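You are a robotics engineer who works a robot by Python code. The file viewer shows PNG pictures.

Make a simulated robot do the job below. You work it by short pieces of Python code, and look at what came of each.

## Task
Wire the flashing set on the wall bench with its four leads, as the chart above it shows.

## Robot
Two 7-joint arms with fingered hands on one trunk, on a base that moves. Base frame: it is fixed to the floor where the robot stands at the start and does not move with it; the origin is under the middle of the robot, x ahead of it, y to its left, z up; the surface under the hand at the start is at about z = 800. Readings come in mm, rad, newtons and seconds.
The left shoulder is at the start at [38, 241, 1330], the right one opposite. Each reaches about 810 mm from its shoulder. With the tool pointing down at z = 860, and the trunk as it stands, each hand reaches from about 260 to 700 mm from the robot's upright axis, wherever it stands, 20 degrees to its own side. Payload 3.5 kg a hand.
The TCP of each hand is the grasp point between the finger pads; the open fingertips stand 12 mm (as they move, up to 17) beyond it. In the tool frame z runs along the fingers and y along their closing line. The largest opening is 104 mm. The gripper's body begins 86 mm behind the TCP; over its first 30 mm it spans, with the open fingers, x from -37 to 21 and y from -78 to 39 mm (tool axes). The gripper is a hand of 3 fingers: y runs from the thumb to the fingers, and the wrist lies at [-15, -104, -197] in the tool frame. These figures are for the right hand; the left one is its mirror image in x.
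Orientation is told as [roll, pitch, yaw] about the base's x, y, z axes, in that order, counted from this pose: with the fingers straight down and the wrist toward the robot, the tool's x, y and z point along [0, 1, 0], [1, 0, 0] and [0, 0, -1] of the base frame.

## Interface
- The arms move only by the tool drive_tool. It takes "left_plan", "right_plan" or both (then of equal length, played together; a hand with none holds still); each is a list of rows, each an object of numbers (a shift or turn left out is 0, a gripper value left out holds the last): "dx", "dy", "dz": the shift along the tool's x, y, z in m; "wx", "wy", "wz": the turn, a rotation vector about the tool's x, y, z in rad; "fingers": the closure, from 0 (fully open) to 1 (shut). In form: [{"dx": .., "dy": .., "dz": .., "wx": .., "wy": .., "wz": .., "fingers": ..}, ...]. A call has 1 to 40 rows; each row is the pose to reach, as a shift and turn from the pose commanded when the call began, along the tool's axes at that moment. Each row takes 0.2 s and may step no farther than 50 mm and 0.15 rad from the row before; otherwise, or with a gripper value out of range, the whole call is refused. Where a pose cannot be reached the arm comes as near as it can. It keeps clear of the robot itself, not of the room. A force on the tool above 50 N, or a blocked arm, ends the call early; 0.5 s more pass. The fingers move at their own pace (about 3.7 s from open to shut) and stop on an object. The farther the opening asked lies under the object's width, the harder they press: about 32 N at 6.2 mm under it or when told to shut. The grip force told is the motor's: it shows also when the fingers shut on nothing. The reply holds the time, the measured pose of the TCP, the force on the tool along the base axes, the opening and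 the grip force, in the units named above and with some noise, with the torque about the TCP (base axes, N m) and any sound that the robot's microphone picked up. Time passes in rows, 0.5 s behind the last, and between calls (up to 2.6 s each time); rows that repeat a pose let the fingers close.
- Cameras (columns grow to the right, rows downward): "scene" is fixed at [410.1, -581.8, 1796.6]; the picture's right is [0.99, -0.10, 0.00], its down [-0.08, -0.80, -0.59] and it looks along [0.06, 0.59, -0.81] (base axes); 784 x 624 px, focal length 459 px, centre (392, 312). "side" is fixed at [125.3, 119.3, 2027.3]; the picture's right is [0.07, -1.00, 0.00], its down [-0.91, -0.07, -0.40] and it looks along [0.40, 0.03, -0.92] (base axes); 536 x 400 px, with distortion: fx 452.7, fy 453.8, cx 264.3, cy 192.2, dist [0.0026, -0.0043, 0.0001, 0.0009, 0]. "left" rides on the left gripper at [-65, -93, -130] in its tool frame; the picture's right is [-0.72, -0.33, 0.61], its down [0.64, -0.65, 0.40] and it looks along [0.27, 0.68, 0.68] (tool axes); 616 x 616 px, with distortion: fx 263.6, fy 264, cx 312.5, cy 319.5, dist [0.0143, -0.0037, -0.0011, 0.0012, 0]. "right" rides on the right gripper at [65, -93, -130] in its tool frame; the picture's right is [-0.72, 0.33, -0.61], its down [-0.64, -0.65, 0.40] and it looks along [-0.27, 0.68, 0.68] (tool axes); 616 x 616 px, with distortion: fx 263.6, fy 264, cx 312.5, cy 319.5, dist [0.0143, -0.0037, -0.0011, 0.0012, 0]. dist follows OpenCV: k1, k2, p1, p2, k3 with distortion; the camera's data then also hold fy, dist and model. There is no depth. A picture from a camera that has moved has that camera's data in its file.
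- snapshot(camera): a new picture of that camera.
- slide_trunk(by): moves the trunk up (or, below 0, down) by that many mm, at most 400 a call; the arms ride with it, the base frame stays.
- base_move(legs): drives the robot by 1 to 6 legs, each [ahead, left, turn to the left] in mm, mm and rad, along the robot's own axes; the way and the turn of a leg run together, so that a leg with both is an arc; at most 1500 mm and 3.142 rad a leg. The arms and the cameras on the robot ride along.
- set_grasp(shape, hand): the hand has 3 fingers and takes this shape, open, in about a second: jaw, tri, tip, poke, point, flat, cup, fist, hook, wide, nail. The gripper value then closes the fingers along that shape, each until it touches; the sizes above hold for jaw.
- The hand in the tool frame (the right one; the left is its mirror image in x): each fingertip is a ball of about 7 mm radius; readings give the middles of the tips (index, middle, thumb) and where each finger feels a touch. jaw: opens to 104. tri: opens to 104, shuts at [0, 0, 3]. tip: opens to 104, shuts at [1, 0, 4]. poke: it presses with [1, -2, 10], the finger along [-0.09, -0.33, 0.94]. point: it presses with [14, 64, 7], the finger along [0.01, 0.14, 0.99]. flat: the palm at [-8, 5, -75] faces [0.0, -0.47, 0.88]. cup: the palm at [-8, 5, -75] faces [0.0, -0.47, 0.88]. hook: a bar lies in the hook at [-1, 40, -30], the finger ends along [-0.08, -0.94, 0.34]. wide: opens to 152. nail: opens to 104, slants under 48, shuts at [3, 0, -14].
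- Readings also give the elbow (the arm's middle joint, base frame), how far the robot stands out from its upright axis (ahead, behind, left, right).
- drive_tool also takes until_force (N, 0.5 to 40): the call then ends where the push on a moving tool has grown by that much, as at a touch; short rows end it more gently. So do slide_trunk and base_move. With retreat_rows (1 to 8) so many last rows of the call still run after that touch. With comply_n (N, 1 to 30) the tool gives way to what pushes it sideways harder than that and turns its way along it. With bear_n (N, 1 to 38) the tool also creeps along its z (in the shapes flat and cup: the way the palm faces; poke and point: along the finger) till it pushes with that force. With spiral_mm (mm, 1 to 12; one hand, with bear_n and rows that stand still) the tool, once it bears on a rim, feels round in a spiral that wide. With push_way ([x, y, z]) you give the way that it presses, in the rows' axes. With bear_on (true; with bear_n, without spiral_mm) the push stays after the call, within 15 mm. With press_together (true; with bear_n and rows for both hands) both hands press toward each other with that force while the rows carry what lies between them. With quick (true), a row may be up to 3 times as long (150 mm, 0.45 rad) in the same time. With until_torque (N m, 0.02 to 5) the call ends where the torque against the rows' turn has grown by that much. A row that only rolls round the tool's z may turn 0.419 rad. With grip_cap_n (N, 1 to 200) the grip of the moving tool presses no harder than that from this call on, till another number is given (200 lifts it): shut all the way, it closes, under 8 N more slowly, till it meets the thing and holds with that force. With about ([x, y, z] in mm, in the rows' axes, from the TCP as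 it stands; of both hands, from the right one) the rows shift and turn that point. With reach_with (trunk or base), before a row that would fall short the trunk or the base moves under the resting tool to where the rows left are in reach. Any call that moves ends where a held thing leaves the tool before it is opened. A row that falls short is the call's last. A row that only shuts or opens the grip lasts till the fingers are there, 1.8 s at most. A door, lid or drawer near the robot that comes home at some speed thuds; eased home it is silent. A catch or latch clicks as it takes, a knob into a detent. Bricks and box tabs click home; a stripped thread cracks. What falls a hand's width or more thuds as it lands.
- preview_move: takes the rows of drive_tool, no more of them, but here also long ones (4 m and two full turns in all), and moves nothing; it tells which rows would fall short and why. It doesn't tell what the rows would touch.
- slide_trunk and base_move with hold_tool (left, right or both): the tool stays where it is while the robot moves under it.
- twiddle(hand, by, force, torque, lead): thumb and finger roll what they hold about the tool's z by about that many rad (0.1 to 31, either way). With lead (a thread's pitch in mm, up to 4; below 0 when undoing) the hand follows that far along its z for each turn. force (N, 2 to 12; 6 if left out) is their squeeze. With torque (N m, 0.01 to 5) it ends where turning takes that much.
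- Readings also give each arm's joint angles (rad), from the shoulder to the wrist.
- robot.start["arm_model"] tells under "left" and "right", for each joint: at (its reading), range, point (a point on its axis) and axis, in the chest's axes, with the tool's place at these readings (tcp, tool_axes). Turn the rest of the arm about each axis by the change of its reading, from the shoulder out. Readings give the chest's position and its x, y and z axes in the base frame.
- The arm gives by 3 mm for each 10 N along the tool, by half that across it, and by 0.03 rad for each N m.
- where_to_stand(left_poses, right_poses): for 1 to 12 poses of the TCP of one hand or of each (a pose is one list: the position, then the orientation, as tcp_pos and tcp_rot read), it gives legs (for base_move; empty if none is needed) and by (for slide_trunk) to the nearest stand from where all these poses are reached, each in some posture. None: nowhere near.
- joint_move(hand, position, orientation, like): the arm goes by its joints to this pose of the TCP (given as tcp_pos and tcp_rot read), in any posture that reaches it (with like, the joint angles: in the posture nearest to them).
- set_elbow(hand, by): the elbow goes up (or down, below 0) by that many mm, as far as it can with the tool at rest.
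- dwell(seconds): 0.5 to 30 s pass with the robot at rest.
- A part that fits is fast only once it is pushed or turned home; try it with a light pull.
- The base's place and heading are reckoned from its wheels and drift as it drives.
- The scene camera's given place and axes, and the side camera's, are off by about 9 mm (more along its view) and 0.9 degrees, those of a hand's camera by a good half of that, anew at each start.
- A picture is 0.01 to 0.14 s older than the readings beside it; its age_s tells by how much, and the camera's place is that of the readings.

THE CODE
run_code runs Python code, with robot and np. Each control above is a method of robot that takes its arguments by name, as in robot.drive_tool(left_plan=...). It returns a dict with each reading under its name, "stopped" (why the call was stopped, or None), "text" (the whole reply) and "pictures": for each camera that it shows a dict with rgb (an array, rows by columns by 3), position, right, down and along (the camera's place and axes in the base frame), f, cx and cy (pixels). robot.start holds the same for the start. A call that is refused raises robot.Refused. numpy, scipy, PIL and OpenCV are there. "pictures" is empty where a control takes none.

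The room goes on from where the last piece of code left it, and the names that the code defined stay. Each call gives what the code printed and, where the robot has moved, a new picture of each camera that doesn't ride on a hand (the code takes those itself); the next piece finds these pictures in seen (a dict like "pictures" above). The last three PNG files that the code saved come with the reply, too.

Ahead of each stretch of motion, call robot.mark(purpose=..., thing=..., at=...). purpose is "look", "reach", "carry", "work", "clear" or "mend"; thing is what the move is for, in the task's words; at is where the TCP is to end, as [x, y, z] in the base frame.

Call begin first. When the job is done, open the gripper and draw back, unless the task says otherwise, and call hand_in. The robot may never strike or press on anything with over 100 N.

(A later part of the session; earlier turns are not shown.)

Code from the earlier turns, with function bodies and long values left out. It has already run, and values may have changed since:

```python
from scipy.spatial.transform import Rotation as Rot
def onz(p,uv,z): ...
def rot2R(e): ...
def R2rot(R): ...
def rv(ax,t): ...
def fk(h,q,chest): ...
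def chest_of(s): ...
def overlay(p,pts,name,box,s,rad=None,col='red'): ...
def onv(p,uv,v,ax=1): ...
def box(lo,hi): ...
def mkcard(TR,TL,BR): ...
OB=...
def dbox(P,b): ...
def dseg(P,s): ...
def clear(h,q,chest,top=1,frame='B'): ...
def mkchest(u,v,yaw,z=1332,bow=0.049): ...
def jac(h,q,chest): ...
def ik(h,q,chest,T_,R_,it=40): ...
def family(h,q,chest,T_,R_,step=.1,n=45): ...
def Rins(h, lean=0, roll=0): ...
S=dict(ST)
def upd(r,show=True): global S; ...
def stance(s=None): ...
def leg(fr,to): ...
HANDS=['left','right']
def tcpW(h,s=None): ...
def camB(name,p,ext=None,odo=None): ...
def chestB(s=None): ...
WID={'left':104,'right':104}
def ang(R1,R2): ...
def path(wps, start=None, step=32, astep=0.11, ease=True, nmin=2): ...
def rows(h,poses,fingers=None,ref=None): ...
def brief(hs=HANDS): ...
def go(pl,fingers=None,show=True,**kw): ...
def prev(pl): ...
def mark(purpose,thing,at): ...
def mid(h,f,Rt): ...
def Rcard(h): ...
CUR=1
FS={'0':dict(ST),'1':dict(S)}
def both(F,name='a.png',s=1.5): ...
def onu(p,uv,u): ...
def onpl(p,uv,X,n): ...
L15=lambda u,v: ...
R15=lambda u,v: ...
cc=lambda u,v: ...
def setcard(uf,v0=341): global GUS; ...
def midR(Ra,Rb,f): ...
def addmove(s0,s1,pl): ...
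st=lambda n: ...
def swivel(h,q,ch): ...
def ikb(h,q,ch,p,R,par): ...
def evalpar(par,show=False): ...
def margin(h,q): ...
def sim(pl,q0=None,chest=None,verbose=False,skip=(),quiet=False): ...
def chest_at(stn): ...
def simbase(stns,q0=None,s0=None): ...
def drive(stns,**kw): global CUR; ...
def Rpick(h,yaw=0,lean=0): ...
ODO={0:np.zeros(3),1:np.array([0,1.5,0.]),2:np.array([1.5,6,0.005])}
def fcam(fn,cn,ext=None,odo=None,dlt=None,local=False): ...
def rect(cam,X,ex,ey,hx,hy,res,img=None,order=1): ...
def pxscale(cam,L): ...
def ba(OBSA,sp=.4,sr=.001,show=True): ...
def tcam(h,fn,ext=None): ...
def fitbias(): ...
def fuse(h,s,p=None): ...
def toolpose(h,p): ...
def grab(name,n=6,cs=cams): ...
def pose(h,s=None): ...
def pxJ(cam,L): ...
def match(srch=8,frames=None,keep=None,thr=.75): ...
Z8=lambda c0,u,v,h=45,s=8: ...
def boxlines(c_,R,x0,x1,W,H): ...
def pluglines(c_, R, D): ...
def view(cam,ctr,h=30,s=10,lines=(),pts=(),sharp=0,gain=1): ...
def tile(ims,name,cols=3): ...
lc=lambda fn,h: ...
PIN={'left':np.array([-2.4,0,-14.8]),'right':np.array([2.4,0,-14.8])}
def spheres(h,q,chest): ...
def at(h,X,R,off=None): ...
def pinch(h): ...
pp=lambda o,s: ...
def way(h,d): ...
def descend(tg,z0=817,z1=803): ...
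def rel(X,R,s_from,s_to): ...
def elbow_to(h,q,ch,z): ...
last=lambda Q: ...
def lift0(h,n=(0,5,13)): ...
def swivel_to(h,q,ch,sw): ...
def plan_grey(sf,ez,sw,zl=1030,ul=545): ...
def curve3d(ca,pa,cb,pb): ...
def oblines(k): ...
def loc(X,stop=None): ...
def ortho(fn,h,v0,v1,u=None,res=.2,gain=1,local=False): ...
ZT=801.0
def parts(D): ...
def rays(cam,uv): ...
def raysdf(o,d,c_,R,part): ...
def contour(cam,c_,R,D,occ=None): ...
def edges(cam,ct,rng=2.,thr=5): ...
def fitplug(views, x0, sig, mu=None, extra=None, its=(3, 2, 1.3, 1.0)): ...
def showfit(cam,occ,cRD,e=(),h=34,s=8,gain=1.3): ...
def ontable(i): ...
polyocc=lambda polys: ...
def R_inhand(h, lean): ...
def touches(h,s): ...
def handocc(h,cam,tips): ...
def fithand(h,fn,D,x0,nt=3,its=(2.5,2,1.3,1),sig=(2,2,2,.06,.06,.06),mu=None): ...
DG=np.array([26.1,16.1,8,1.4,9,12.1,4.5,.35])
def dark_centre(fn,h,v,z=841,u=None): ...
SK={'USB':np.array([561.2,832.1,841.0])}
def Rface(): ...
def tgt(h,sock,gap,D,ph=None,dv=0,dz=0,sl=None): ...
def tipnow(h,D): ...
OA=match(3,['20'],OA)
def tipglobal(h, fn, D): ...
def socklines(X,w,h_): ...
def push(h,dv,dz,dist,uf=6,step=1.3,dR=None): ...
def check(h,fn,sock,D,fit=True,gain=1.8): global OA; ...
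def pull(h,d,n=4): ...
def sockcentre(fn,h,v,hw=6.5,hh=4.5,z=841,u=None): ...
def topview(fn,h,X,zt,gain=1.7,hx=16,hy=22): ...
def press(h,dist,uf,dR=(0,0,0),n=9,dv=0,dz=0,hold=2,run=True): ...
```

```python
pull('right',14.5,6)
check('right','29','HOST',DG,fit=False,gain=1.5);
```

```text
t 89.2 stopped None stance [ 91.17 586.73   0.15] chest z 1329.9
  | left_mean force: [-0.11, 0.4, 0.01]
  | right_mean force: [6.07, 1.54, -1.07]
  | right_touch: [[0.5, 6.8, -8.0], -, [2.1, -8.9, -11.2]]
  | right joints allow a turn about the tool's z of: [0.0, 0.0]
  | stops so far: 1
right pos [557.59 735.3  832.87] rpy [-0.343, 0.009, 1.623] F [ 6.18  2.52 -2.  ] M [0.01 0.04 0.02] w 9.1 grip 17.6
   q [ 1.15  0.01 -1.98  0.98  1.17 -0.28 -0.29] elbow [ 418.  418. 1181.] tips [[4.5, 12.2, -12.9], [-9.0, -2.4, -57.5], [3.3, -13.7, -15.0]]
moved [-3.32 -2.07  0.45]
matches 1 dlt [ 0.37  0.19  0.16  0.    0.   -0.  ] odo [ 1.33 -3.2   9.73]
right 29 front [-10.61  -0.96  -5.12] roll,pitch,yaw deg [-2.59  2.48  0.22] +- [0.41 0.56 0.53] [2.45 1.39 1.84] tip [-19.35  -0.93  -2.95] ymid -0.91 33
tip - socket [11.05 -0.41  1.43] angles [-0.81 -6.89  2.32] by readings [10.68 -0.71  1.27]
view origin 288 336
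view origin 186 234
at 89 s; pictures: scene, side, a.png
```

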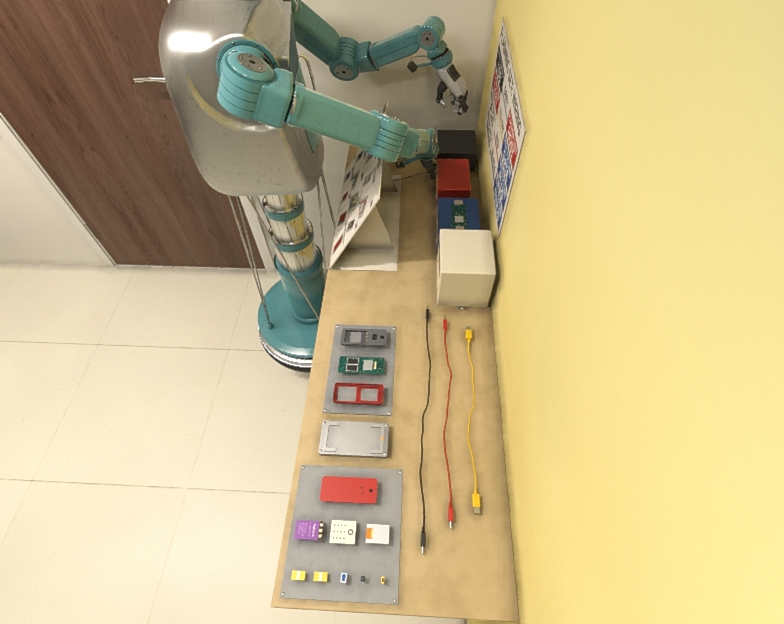

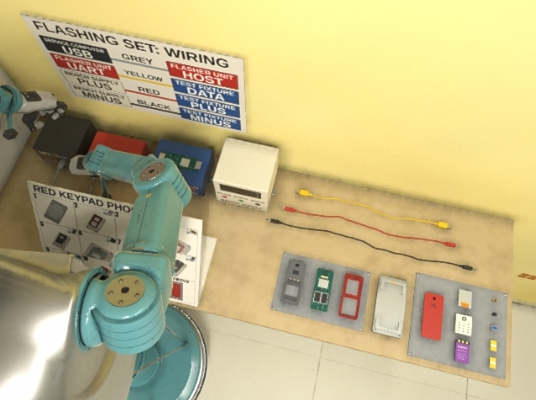

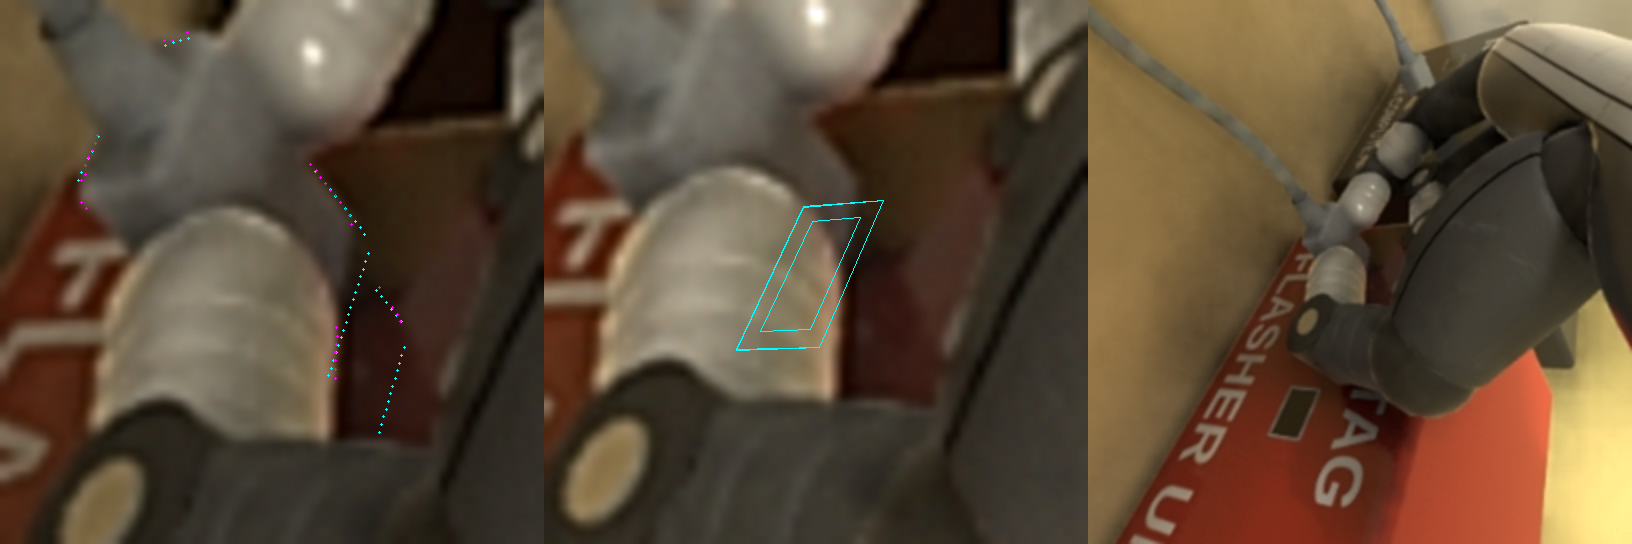

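```python
OB.update(psu=box([562,224,799],[695,374,942]),blue=box([562,408,799],[682,574,878]),pcb=box([598,425,799],[645,560,885]),red=box([562,608,799],[662,757,878]),blk=box([562,790,799],[694,917,878]),wall=box([704,-2000,0],[900,2000,3000]),table=box([256,-474,765],[711,998,800]))
ontab1=lambda x:(np.array([x[8],x[9],ZT+x[2]/2]),rv([0,0,1],x[10]),x[:8])
print(onz(fcam('13','right'),R15(1095,250),810),onz(fcam('13','left'),L15(863,285),810),onz(fcam('9','left'),L15(562,298),809),onz(fcam('9','left'),L15(555,377),809))
vw=[(fcam('13','right'),None,ontab1),(fcam('13','left'),None,ontab1),(fcam('9','right'),None,ontab1),(fcam('12','left'),None,ontab1)]
x,sd_,E=fitplug(vw,[28,16,12,1.4,13,12,8,.35,639,146,np.pi/2],[3,2,2,.2,3,2,2,.1,3,3,.1],its=(3,3,2,1.3,1));print(x,sd_)
DY=x[:8].copy();YA=x[8:].copy()
ims=[showfit(cm,oc,fn(x),e[3],42,5) for (cm,oc,fn),e in zip(vw,E)]
vw=[(fcam('9','right'),None,ontab1),(fcam('9','left'),None,ontab1),(fcam('4','right'),None,ontab1),(fcam('3','right'),None,ontab1)]
x,sd_,E=fitplug(vw,[28,11,11,1.4,14,4,4,1.9,581,178,np.pi/2],[3,2,2,.3,3,.1,.1,.01,3,3,.1],its=(3,3,2,1.3,1));print(x,sd_)
DB=x[:8].copy();RA_=x[8:].copy()
tile(ims+[showfit(cm,oc,fn(x),e[3],35,6) for (cm,oc,fn),e in zip(vw,E)],'a.png',4)
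```

```text
[641.47 132.76 810.  ] [641.55 130.48 810.  ] [578.   162.76 809.  ] [532.78 194.39 809.  ]
[ 27.08  14.27  12.11   1.51  11.65  12.3    7.83   0.34 642.75 145.2    1.56] [0.33 0.28 0.28 0.19 0.3  0.38 0.49 0.1  0.14 0.24 0.01]
[ 25.43   9.3    9.74   1.53  13.53   3.96   3.96   1.9  582.59 175.65   1.6 ] [0.35 0.38 0.24 0.28 2.09 0.1  0.1  0.01 0.18 0.16 0.01]
at 89 s; pictures: a.png
```

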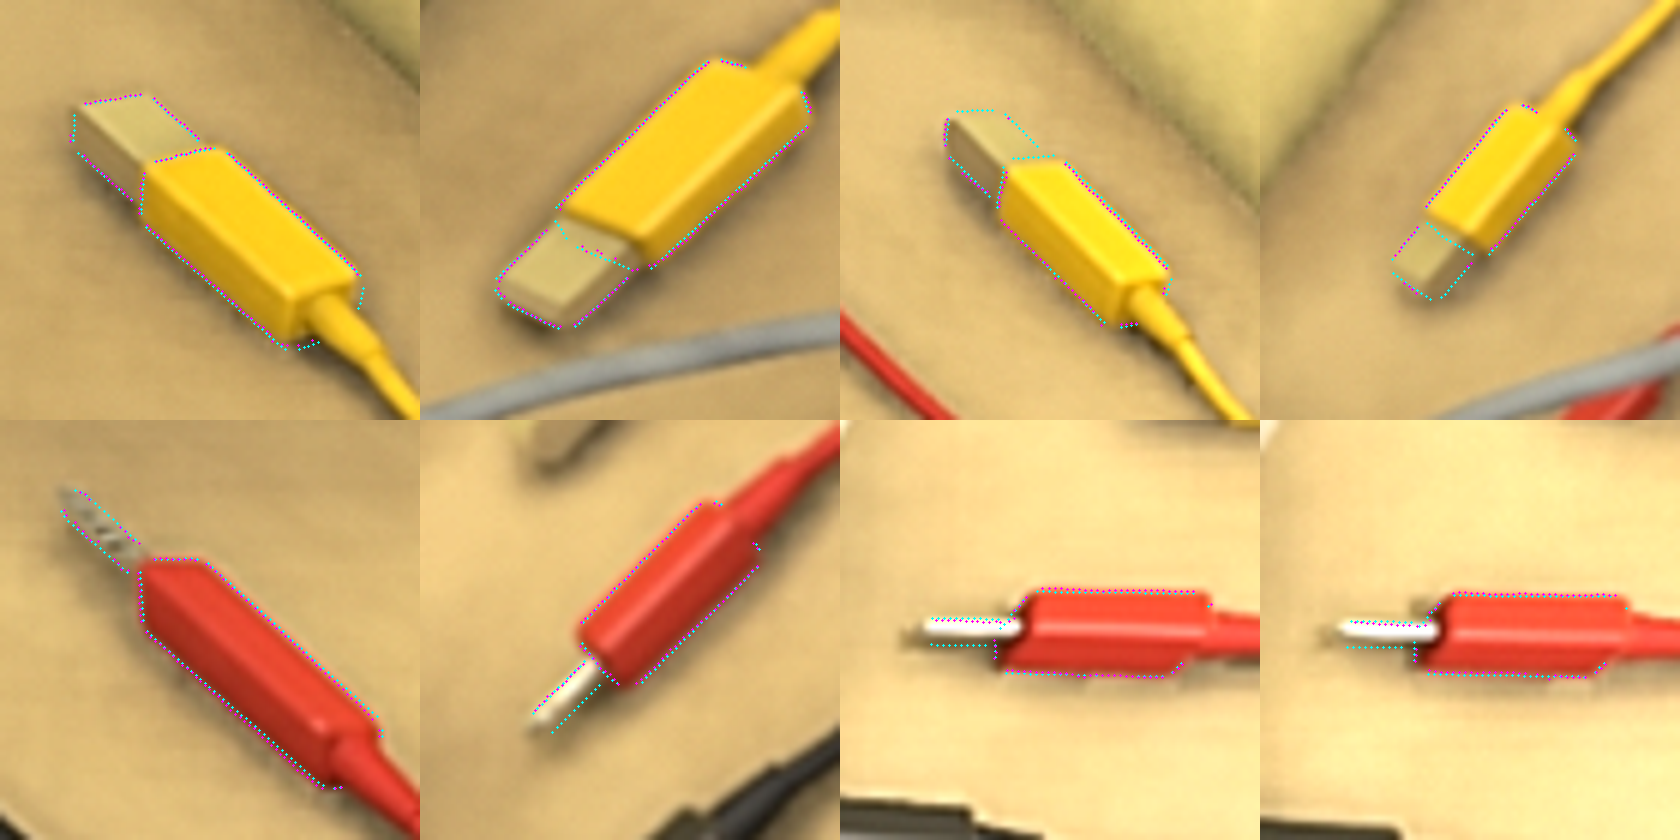

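```python
DY=np.array([27.2,14.3,12.1,1.5,11.8,12,8,.35]);DB=np.array([25.8,9.9,9.9,1.5,16,4,4,1.9])
LEAN={'left':-.33,'right':-.33}
T,R=pose('right');Pr=pinch('right');WID['right']=25
Re=rv([0,0,1],-.9)@Rins('right',-.2,-.1)
pl=path({'right':[at('right',Pr+[-6,0,22],midR(R,Re,.04)),at('right',[560,690,920],midR(R,Re,.15)),at('right',[590,590,1000],midR(R,Re,.55)),at('right',[610,490,1025],Re)]},step=25,astep=.1)
Q=sim(pl);prev(pl)
q={'left':S['left_joint angles'],'right':Q['right'][-1]}
stn=[[85,420,.08],[78,-66,0]];simbase(stn,q)
ch=chest_at(stn[-1]);st_={'left':rel(*pose('left'),stance(),stn[-1]),'right':rel(*pl['right'][-1],stance(),stn[-1])};print(st_['left'][0],st_['right'][0])
p2=path({'left':[at('left',[642,124,850],Rpick('left',0,-.33)),at('left',[642,124,810],Rpick('left',0,-.33))],'right':[at('right',[640,-263,850],Rpick('right',0,-.33)),at('right',[640,-263,810],Rpick('right',0,-.33))]},start=st_);sim(p2,q,ch);
```

```text
right 16 rows, unreached 0 margin (0.43, 2, 0) dq 0.12 end q [ 1.38  0.77 -1.63  1.84  0.85 -1.06  0.67] elbow [ 416.  202. 1271.] [(-0.3, 'red', 'mid', 0), (16.1, 'card', 'cam', 6), (16.3, 'blk', 'fing', 0), (47.1, 'table', 'tip', 0)]
arm-arm 98
every row is in reach
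right fingertips at the last pose, as now bent (base frame): [[687.0, 394.0, 1022.0], [681.0, 386.0, 1070.0], [665.0, 381.0, 1027.0]]
base path {'left': (np.float64(18.9), 'lwall', 'elbow', 0, np.float64(0.0)), 'right': (np.float64(50.7), 'wall', 'fing', 0, np.float64(0.0))}
[613.96  91.84 999.14] [ 577.42 -245.98 1011.04]
left 11 rows, unreached 0 margin (0.42, 2, 10) dq 0.14 end q [ 0.58  0.02 -0.49  0.84 -0.37 -0.88  0.55] elbow [ 288.  167. 1082.] [(2.8, 'table', 'ttip', 10), (7.2, 'wall', 'fing', 8), (84.6, 'psu', 'mid', 8), (93.9, 'card', 'elbow', 0)]
right 11 rows, unreached 0 margin (0.66, 2, 10) dq 0.13 end q [ 0.99  0.26 -1.68  0.87  0.34 -0.88  1.19] elbow [ 351. -355. 1150.] [(2.8, 'table', 'ttip', 10), (9.0, 'wall', 'fing', 8), (362.1, 'psu', 'cam', 8), (504.4, 'card', 'cam', 7)]
arm-arm 135
at 89 s; pictures: scene, side
```

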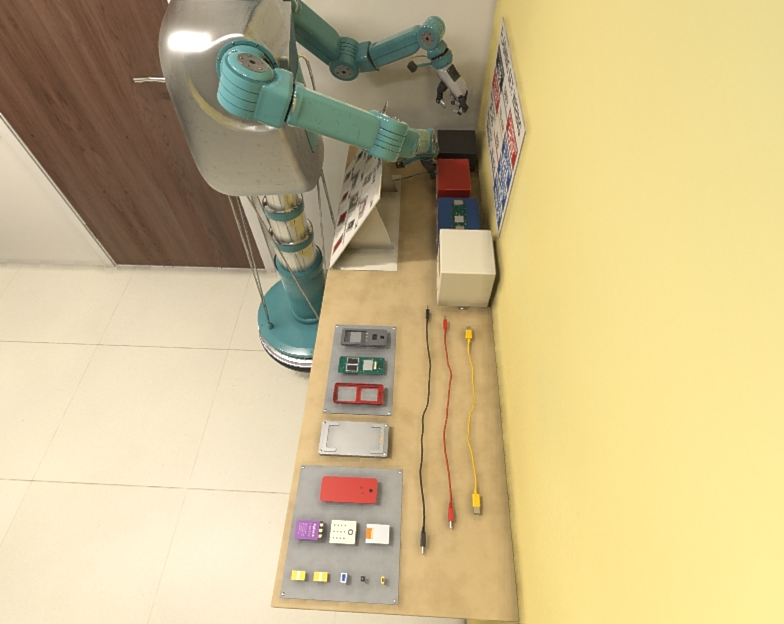

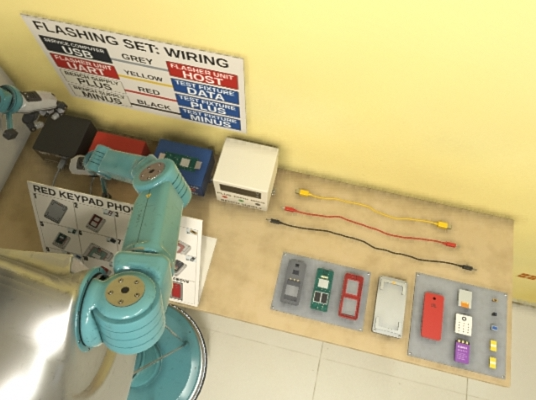

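```python
pl=path({'right':[at('right',Pr+[-3,0,24],midR(R,Re,.04)),at('right',[570,705,915],midR(R,Re,.12)),at('right',[605,600,1000],midR(R,Re,.5)),at('right',[615,490,1025],Re)]},step=25,astep=.1)
Q=sim(pl);pl['right']=[pose('right')]+pl['right']
mark('clear','grey lead',pl['right'][-1][0])
go(pl,.77);F=grab('30');both(F)
simbase([[88,500,.11],[78,-66,0]],s0=[90,560,.14])
OA=match(3,['30'],OA);ba(OA,.5,.001,show=False)
tile([topview('30','left',SK['USB'],845),topview('30','left',SK['HOST'],845),topview('30','right',SK['HOST'],845,gain=1.2)],'b.png')
```

```text
right 16 rows, unreached 0 margin (0.43, 2, 0) dq 0.11 end q [ 1.42  0.76 -1.68  1.81  0.86 -1.03  0.67] elbow [ 419.  205. 1278.] [(-1.6, 'red', 'mid', 0), (15.2, 'blk', 'fing', 0), (33.0, 'card', 'cam', 5), (45.7, 'wall', 'fing', 15)]
arm-arm 82
t 94.7 stopped None stance [ 91.07 586.71   0.15] chest z 1330.9
  | right joints allow a turn about the tool's z of: [2.967, -2.094]
  | stops so far: 1
right pos [ 613.72  485.19 1011.  ] rpy [-0.194, 0.101, 0.67] F [-0.62  0.1   0.3 ] M [0.01 0.   0.01] w 23.5 grip 0.0
   q [ 1.4   0.76 -1.66  1.82  0.86 -1.04  0.68] elbow [ 418.  203. 1277.] tips [[1.9, 19.6, -13.3], [-9.0, -4.3, -47.9], [3.0, -19.9, -15.0]]
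base path {'left': (np.float64(20.0), 'card', 'fore', 1, np.float64(0.75)), 'right': (np.float64(51.8), 'wall', 'fing', 0, np.float64(0.0))}
n 523 median 0.071 >1px 11
left [ 4.88 -2.02  0.04] [ 0.1  -0.18 -0.34] +- [0.2  0.22 0.36] [0.03 0.02 0.04]
right [-1.82 -7.23 -2.41] [-0.26 -0.58 -0.16] +- [0.22 0.26 0.38] [0.04 0.03 0.04]
{0: [0.0, 0.0, 0.0], 1: [-0.2, -1.1, 6.1], 2: [-0.2, 4.0, 7.9], 3: [0.3, 4.0, 7.7], 4: [1.3, -1.9, 8.8], 5: [1.1, -3.4, 9.6]}
at 95 s; pictures: scene, side, a.png, b.png
```

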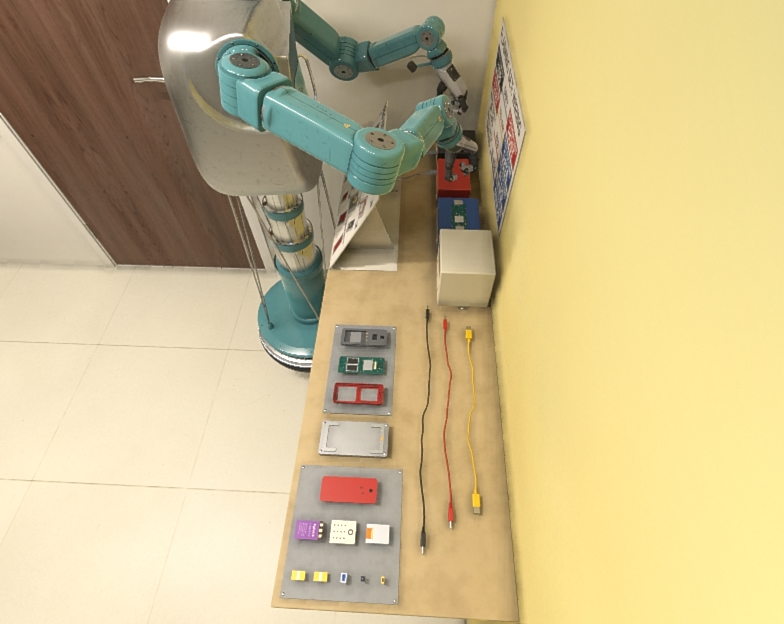

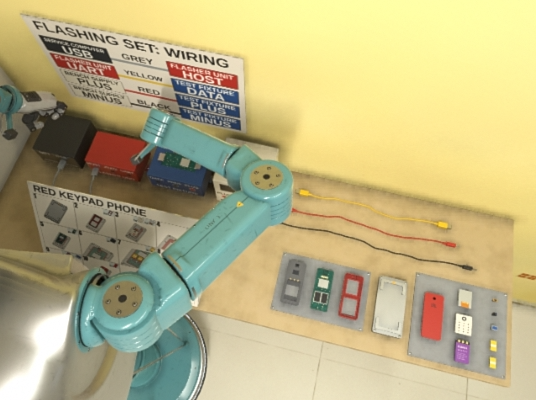

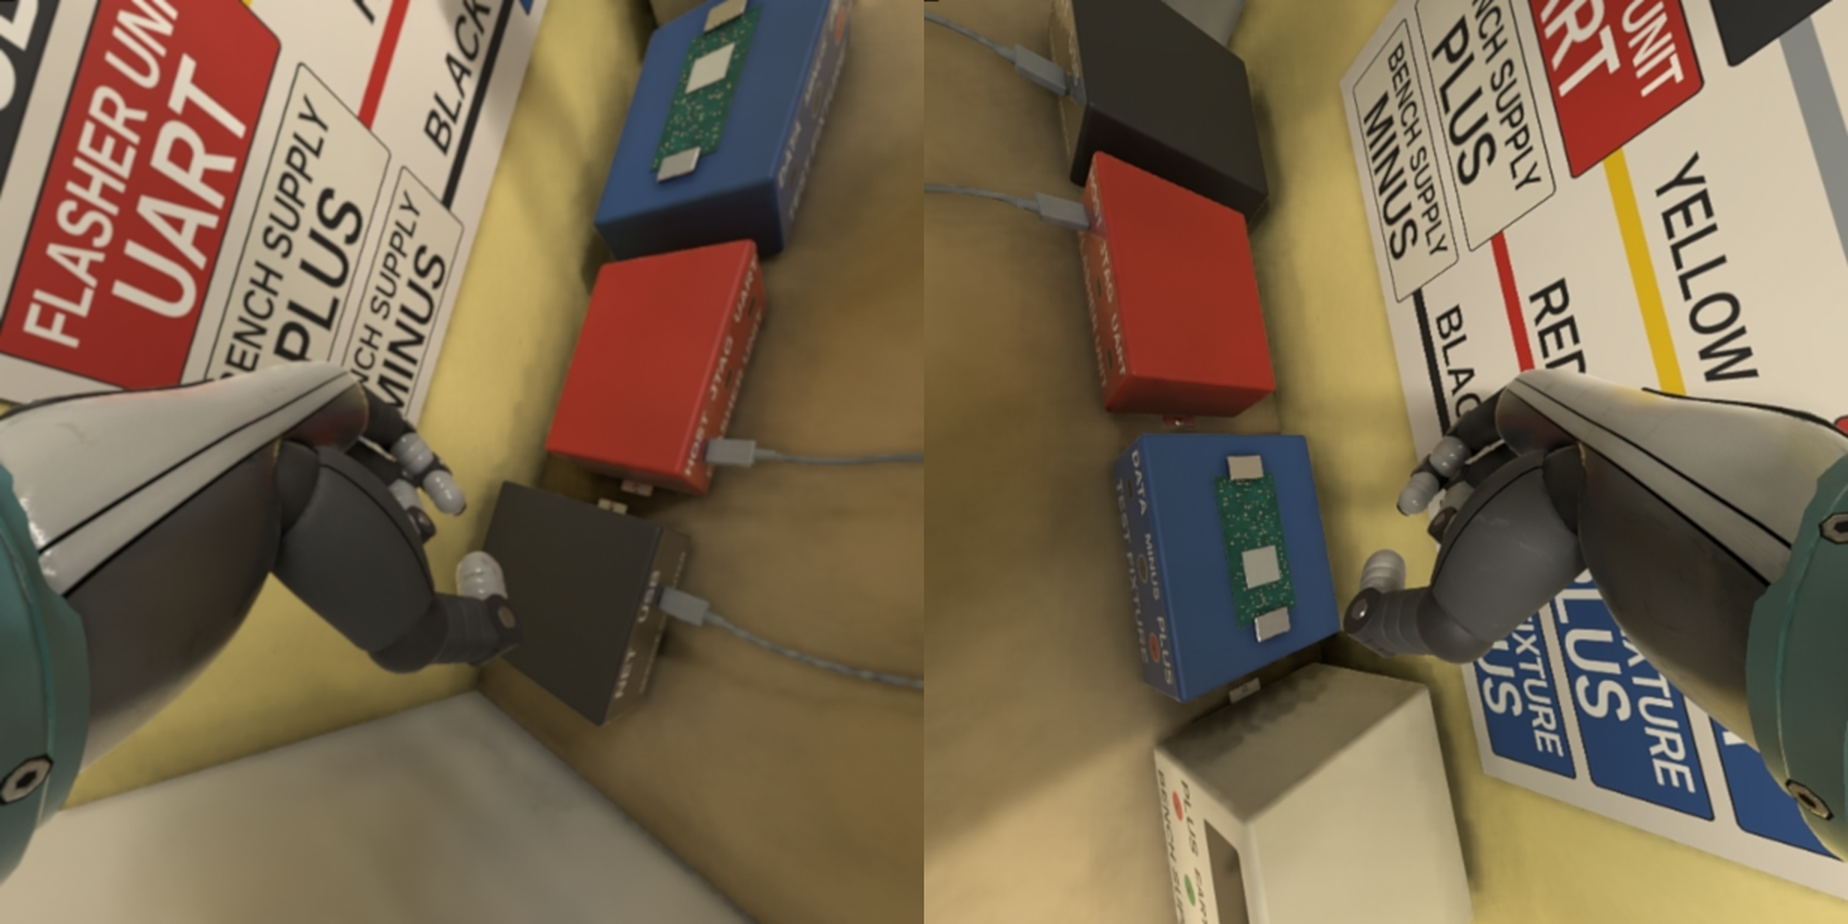

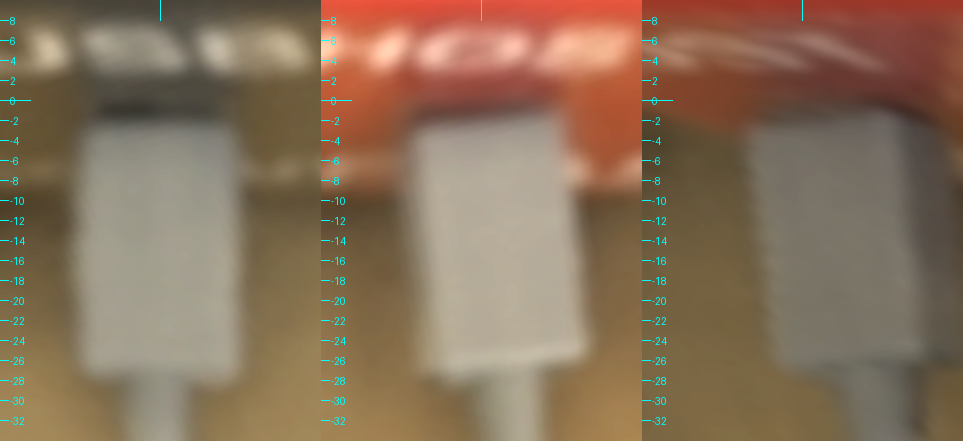

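```python
stn=[[68,150,.05],[80,-66,0]];simbase(stn,s0=[89,550,.14])
mark('reach','yellow lead',[614,92,999])
drive(stn);F=grab('31');both(F)
import io,contextlib
def reloc(fn,srch=9):
    global OA
    if CUR not in ODO: ODO[CUR]=ODO[max(ODO)].copy()
    with contextlib.redirect_stdout(io.StringIO()):
        ba(match(srch,[fn],OA),.5,.001,show=False);OA=match(3,[fn],OA);ba(OA,.5,.001,show=False)
    print('odo',ODO[CUR]*[1,1,1000],{h:sum(1 for k in OA if k[1:]==(fn,h)) for h in HANDS})
ODO[CUR]=np.array([0,5,.009]);reloc('31')
```

```text
base path {'left': (np.float64(22.6), 'card', 'fore', 1, np.float64(0.42)), 'right': (np.float64(52.8), 'wall', 'fing', 0, np.float64(0.0))}
t 98.9 stopped None stance [ 72.41 -72.69  -0.  ] chest z 1330.8
  | stops so far: 1
left pos [610.47  80.5  999.44] rpy [0.151, 0.152, -0.73] F [ 0.11 -0.08  0.1 ] M [-0.    0.02 -0.01] w 24.6 grip 0.0
   q [ 0.69  0.23 -0.42  1.55  0.49 -1.52 -0.33] elbow [ 308.  222. 1107.] tips [[-2.3, 19.7, -13.4], [9.4, -4.9, -46.4], [-1.9, -21.0, -14.4]]
right pos [ 575.1  -257.82 1011.37] rpy [-0.197, 0.104, 0.514] F [-0.3  -0.66 -0.3 ] M [ 0.05  0.03 -0.02] w 23.5 grip 0.2
   q [ 1.4   0.76 -1.66  1.82  0.86 -1.04  0.67] elbow [ 337. -504. 1275.] tips [[1.9, 19.6, -13.3], [-9.0, -4.3, -47.9], [3.0, -19.9, -15.0]]
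odo [ 1.2   6.67 24.99] {'left': 2, 'right': 2}
at 99 s; pictures: scene, side, a.png
```

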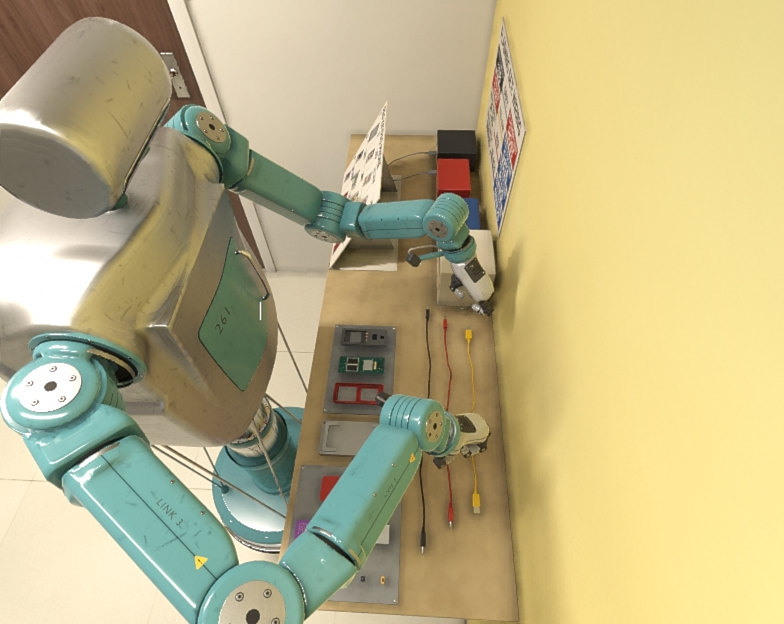

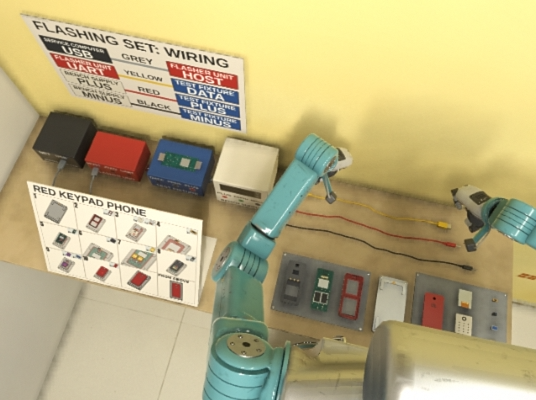

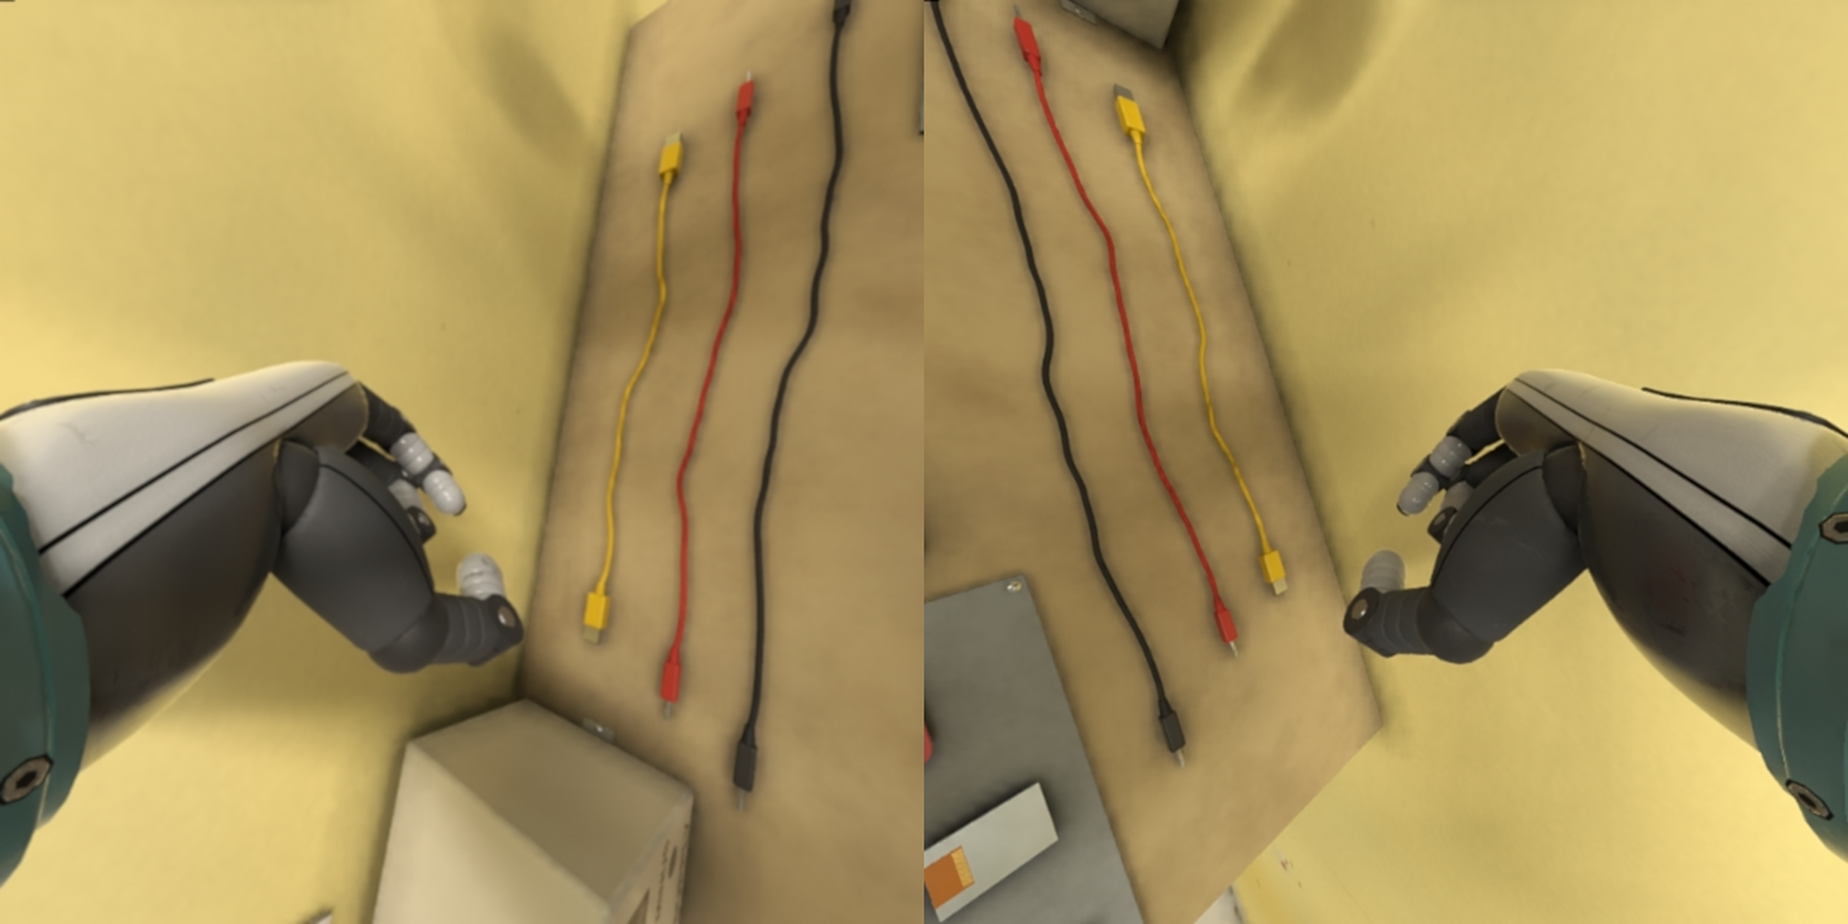

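```python
def findplug(D,obs,yaw0,fn):
    X=np.mean([onz(lc(fn,h),uv,ZT+D[2]/2) for h,uv in obs.items()],0);d=np.array([np.cos(yaw0),np.sin(yaw0)])
    fun=lambda x:(np.array([x[0],x[1],ZT+D[2]/2]),rv([0,0,1],x[2]),D)
    vw=[(lc(fn,h),None,fun) for h in obs]
    x,sd_,E=fitplug(vw,[*(X[:2]+d*D[0]/2),yaw0],[3,3,.1],its=(3,2,1.3));print(x*[1,1,57.3],sd_)
    return x,[showfit(cm,oc,f_(x),e[3],30,6,1) for (cm,oc,f_),e in zip(vw,E)]
xa,i1=findplug(DY,{'left':L15(597,610),'right':R15(1130,116)},np.pi/2,'31')
xb,i2=findplug(DY,{'left':L15(671,158),'right':R15(1272,567)},-np.pi/2,'31');tile(i1+i2,'a.png',4)
print('wall',onz(lc('31','left'),L15(528,620),ZT),onz(lc('31','left'),L15(590,250),ZT),onz(lc('31','right'),R15(1325,545),ZT),onz(lc('31','right'),R15(1380,720),ZT))
def grasp_of(h,x,g):
    d=np.array([np.cos(x[2]),np.sin(x[2]),0]);return np.array([x[0],x[1],0])-d*g,Rpick(h,x[2]-(np.pi/2 if h=='left' else -np.pi/2),LEAN[h])
G={'left':grasp_of('left',xa,20.5),'right':grasp_of('right',xb,20.5)}
pl=path({h:[at(h,G[h][0]+[-8,0,880],G[h][1]),at(h,G[h][0]+[0,0,830],G[h][1])] for h in HANDS},step=22,astep=.1);Q=sim(pl);prev(pl)
sim({h:[at(h,G[h][0]+[0,0,808],G[h][1])] for h in HANDS},last(Q));
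```

```text
[637.71 134.44  88.67] [0.19 0.21 0.01]
[ 628.92 -292.69  -90.45] [0.24 0.24 0.02]
wall [703.47 149.65 801.  ] [ 700.74 -224.47  801.  ] [ 694.1  -284.39  801.  ] [ 691.15 -475.52  801.  ]
left 12 rows, unreached 0 margin (0.45, 2, 11) dq 0.12 end q [ 0.54  0.05 -0.48  0.99 -0.32 -0.95  0.47] elbow [ 276.  166. 1076.] [(12.1, 'wall', 'fing', 11), (22.8, 'table', 'ttip', 11), (94.7, 'psu', 'mid', 9), (103.7, 'card', 'elbow', 0)]
right 12 rows, unreached 0 margin (0.7, 4, 0) dq 0.1 end q [ 1.03  0.32 -1.71  1.03  0.35 -0.97  1.23] elbow [ 351. -385. 1162.] [(20.6, 'wall', 'fing', 11), (22.9, 'table', 'ttip', 11), (371.4, 'psu', 'cam', 10), (504.1, 'card', 'cam', 8)]
arm-arm 136
every row is in reach
left fingertips at the last pose, as now bent (base frame): [[666.0, 8.0, 829.0], [643.0, 12.0, 864.0], [627.0, 15.0, 830.0]]
right fingertips at the last pose, as now bent (base frame): [[596.0, -372.0, 828.0], [574.0, -367.0, 864.0], [558.0, -364.0, 829.0]]
left 1 rows, unreached 0 margin (0.43, 2, 0) dq 0.13 end q [ 0.57  0.03 -0.49  0.86 -0.35 -0.86  0.53] elbow [ 283.  160. 1081.] [(0.8, 'table', 'ttip', 0), (12.1, 'wall', 'fing', 0), (94.7, 'psu', 'mid', 0), (157.7, 'card', 'elbow', 0)]
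right 1 rows, unreached 0 margin (0.66, 2, 0) dq 0.13 end q [ 0.99  0.26 -1.72  0.9   0.33 -0.9   1.24] elbow [ 347. -369. 1151.] [(0.8, 'table', 'ttip', 0), (20.5, 'wall', 'fing', 0), (371.4, 'psu', 'cam', 0), (514.9, 'card', 'cam', 0)]
arm-arm 136
at 99 s; pictures: scene, side, a.png
```

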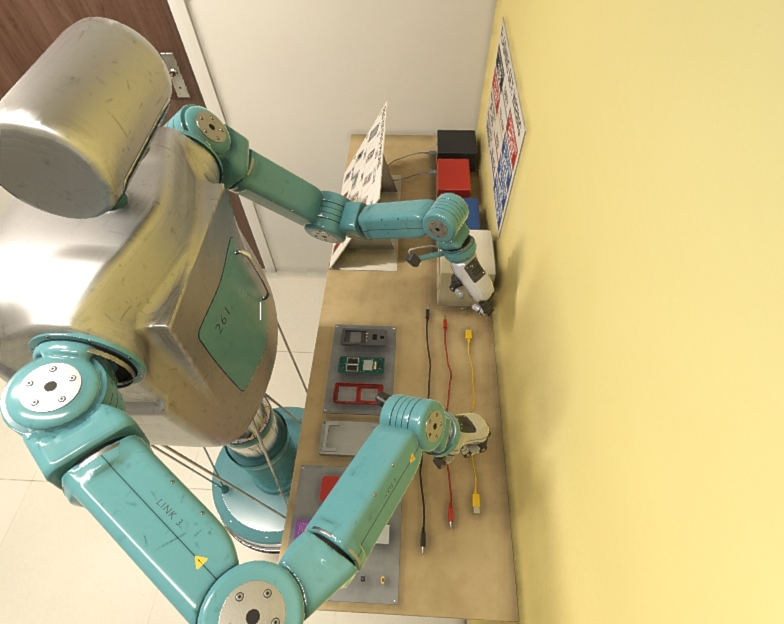

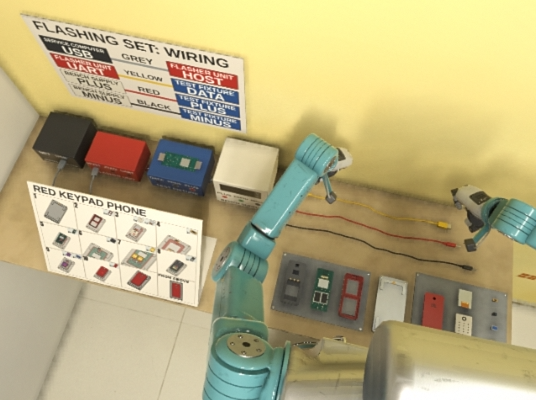

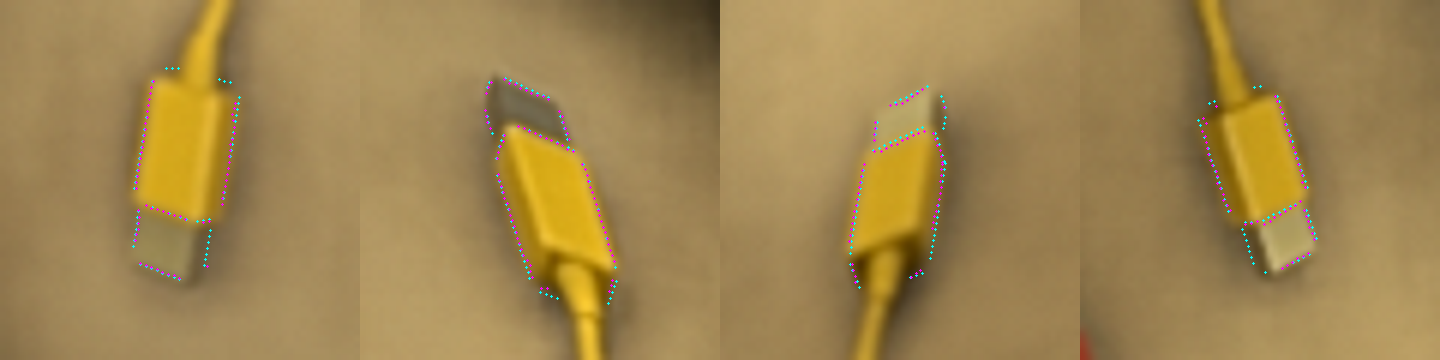

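```python
mark('reach','yellow lead',at('left',G['left'][0]+[0,0,809],G['left'][1])[0])
go(pl,.78);F=grab('32')
def refine(fn,D,xs,g):
    ims=[];G={}
    for h,x0 in xs.items():
        cam=lc(fn,h);tc=tcam(h,fn);tips=FS[fn][h+'_fingertips'];oc0=handocc(h,tc,tips);oc=lambda p,d,oc0=oc0,tc=tc:oc0(p,rays(tc,p))
        fun=lambda x:(np.array([x[0],x[1],ZT+D[2]/2]),rv([0,0,1],x[2]),D)
        x,sd_,E=fitplug([(cam,oc,fun)],x0,[1.5,1.5,.02],its=(3,2,1.3));print(h,x*[1,1,57.3],x-x0,sd_)
        ims.append(showfit(cam,oc,fun(x),E[0][3],45,7,1.2));G[h]=grasp_of(h,x,g);print(G[h][0],pinch(h))
    tile(ims,'a.png');return G
G=refine('32',DY,{'left':xa,'right':xb},20.5);both(F,'b.png')
```

```text
t 101.8 stopped None stance [ 72.47 -73.09  -0.  ] chest z 1331.0
  | left joints allow a turn about the tool's z of: [1.047, -0.698]
  | right joints allow a turn about the tool's z of: [0.698, -0.698]
  | stops so far: 1
left pos [636.97 120.11 816.7 ] rpy [0.33, -0.002, -0.024] F [-0.41  0.03 -0.3 ] M [0.01 0.   0.01] w 23.6 grip 0.1
   q [ 0.57  0.09 -0.59  0.98 -0.26 -0.96  0.54] elbow [ 281.  178. 1080.] tips [[-2.3, 19.7, -13.4], [9.4, -4.9, -46.4], [-2.5, -20.0, -15.1]]
right pos [ 628.84 -277.32  816.25] rpy [-0.333, 0.003, -0.007] F [ 0.18  0.13 -0.1 ] M [-0.01 -0.01 -0.02] w 22.7 grip 0.2
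   q [ 1.02  0.31 -1.69  1.01  0.35 -0.97  1.21] elbow [ 349. -381. 1160.] tips [[2.9, 19.4, -13.3], [-9.0, -4.3, -47.9], [2.7, -18.9, -14.4]]
left [637.39 136.25  89.13] [-0.32  1.81  0.01] [0.35 0.2  0.02]
[637.08 115.75   0.  ] [636.77 113.05 829.93]
right [ 628.68 -292.3   -90.66] [-0.24  0.38 -0.  ] [0.32 0.3  0.02]
[ 628.91 -271.8     0.  ] [ 628.93 -270.21  829.45]
at 102 s; pictures: scene, side, a.png, b.png
```

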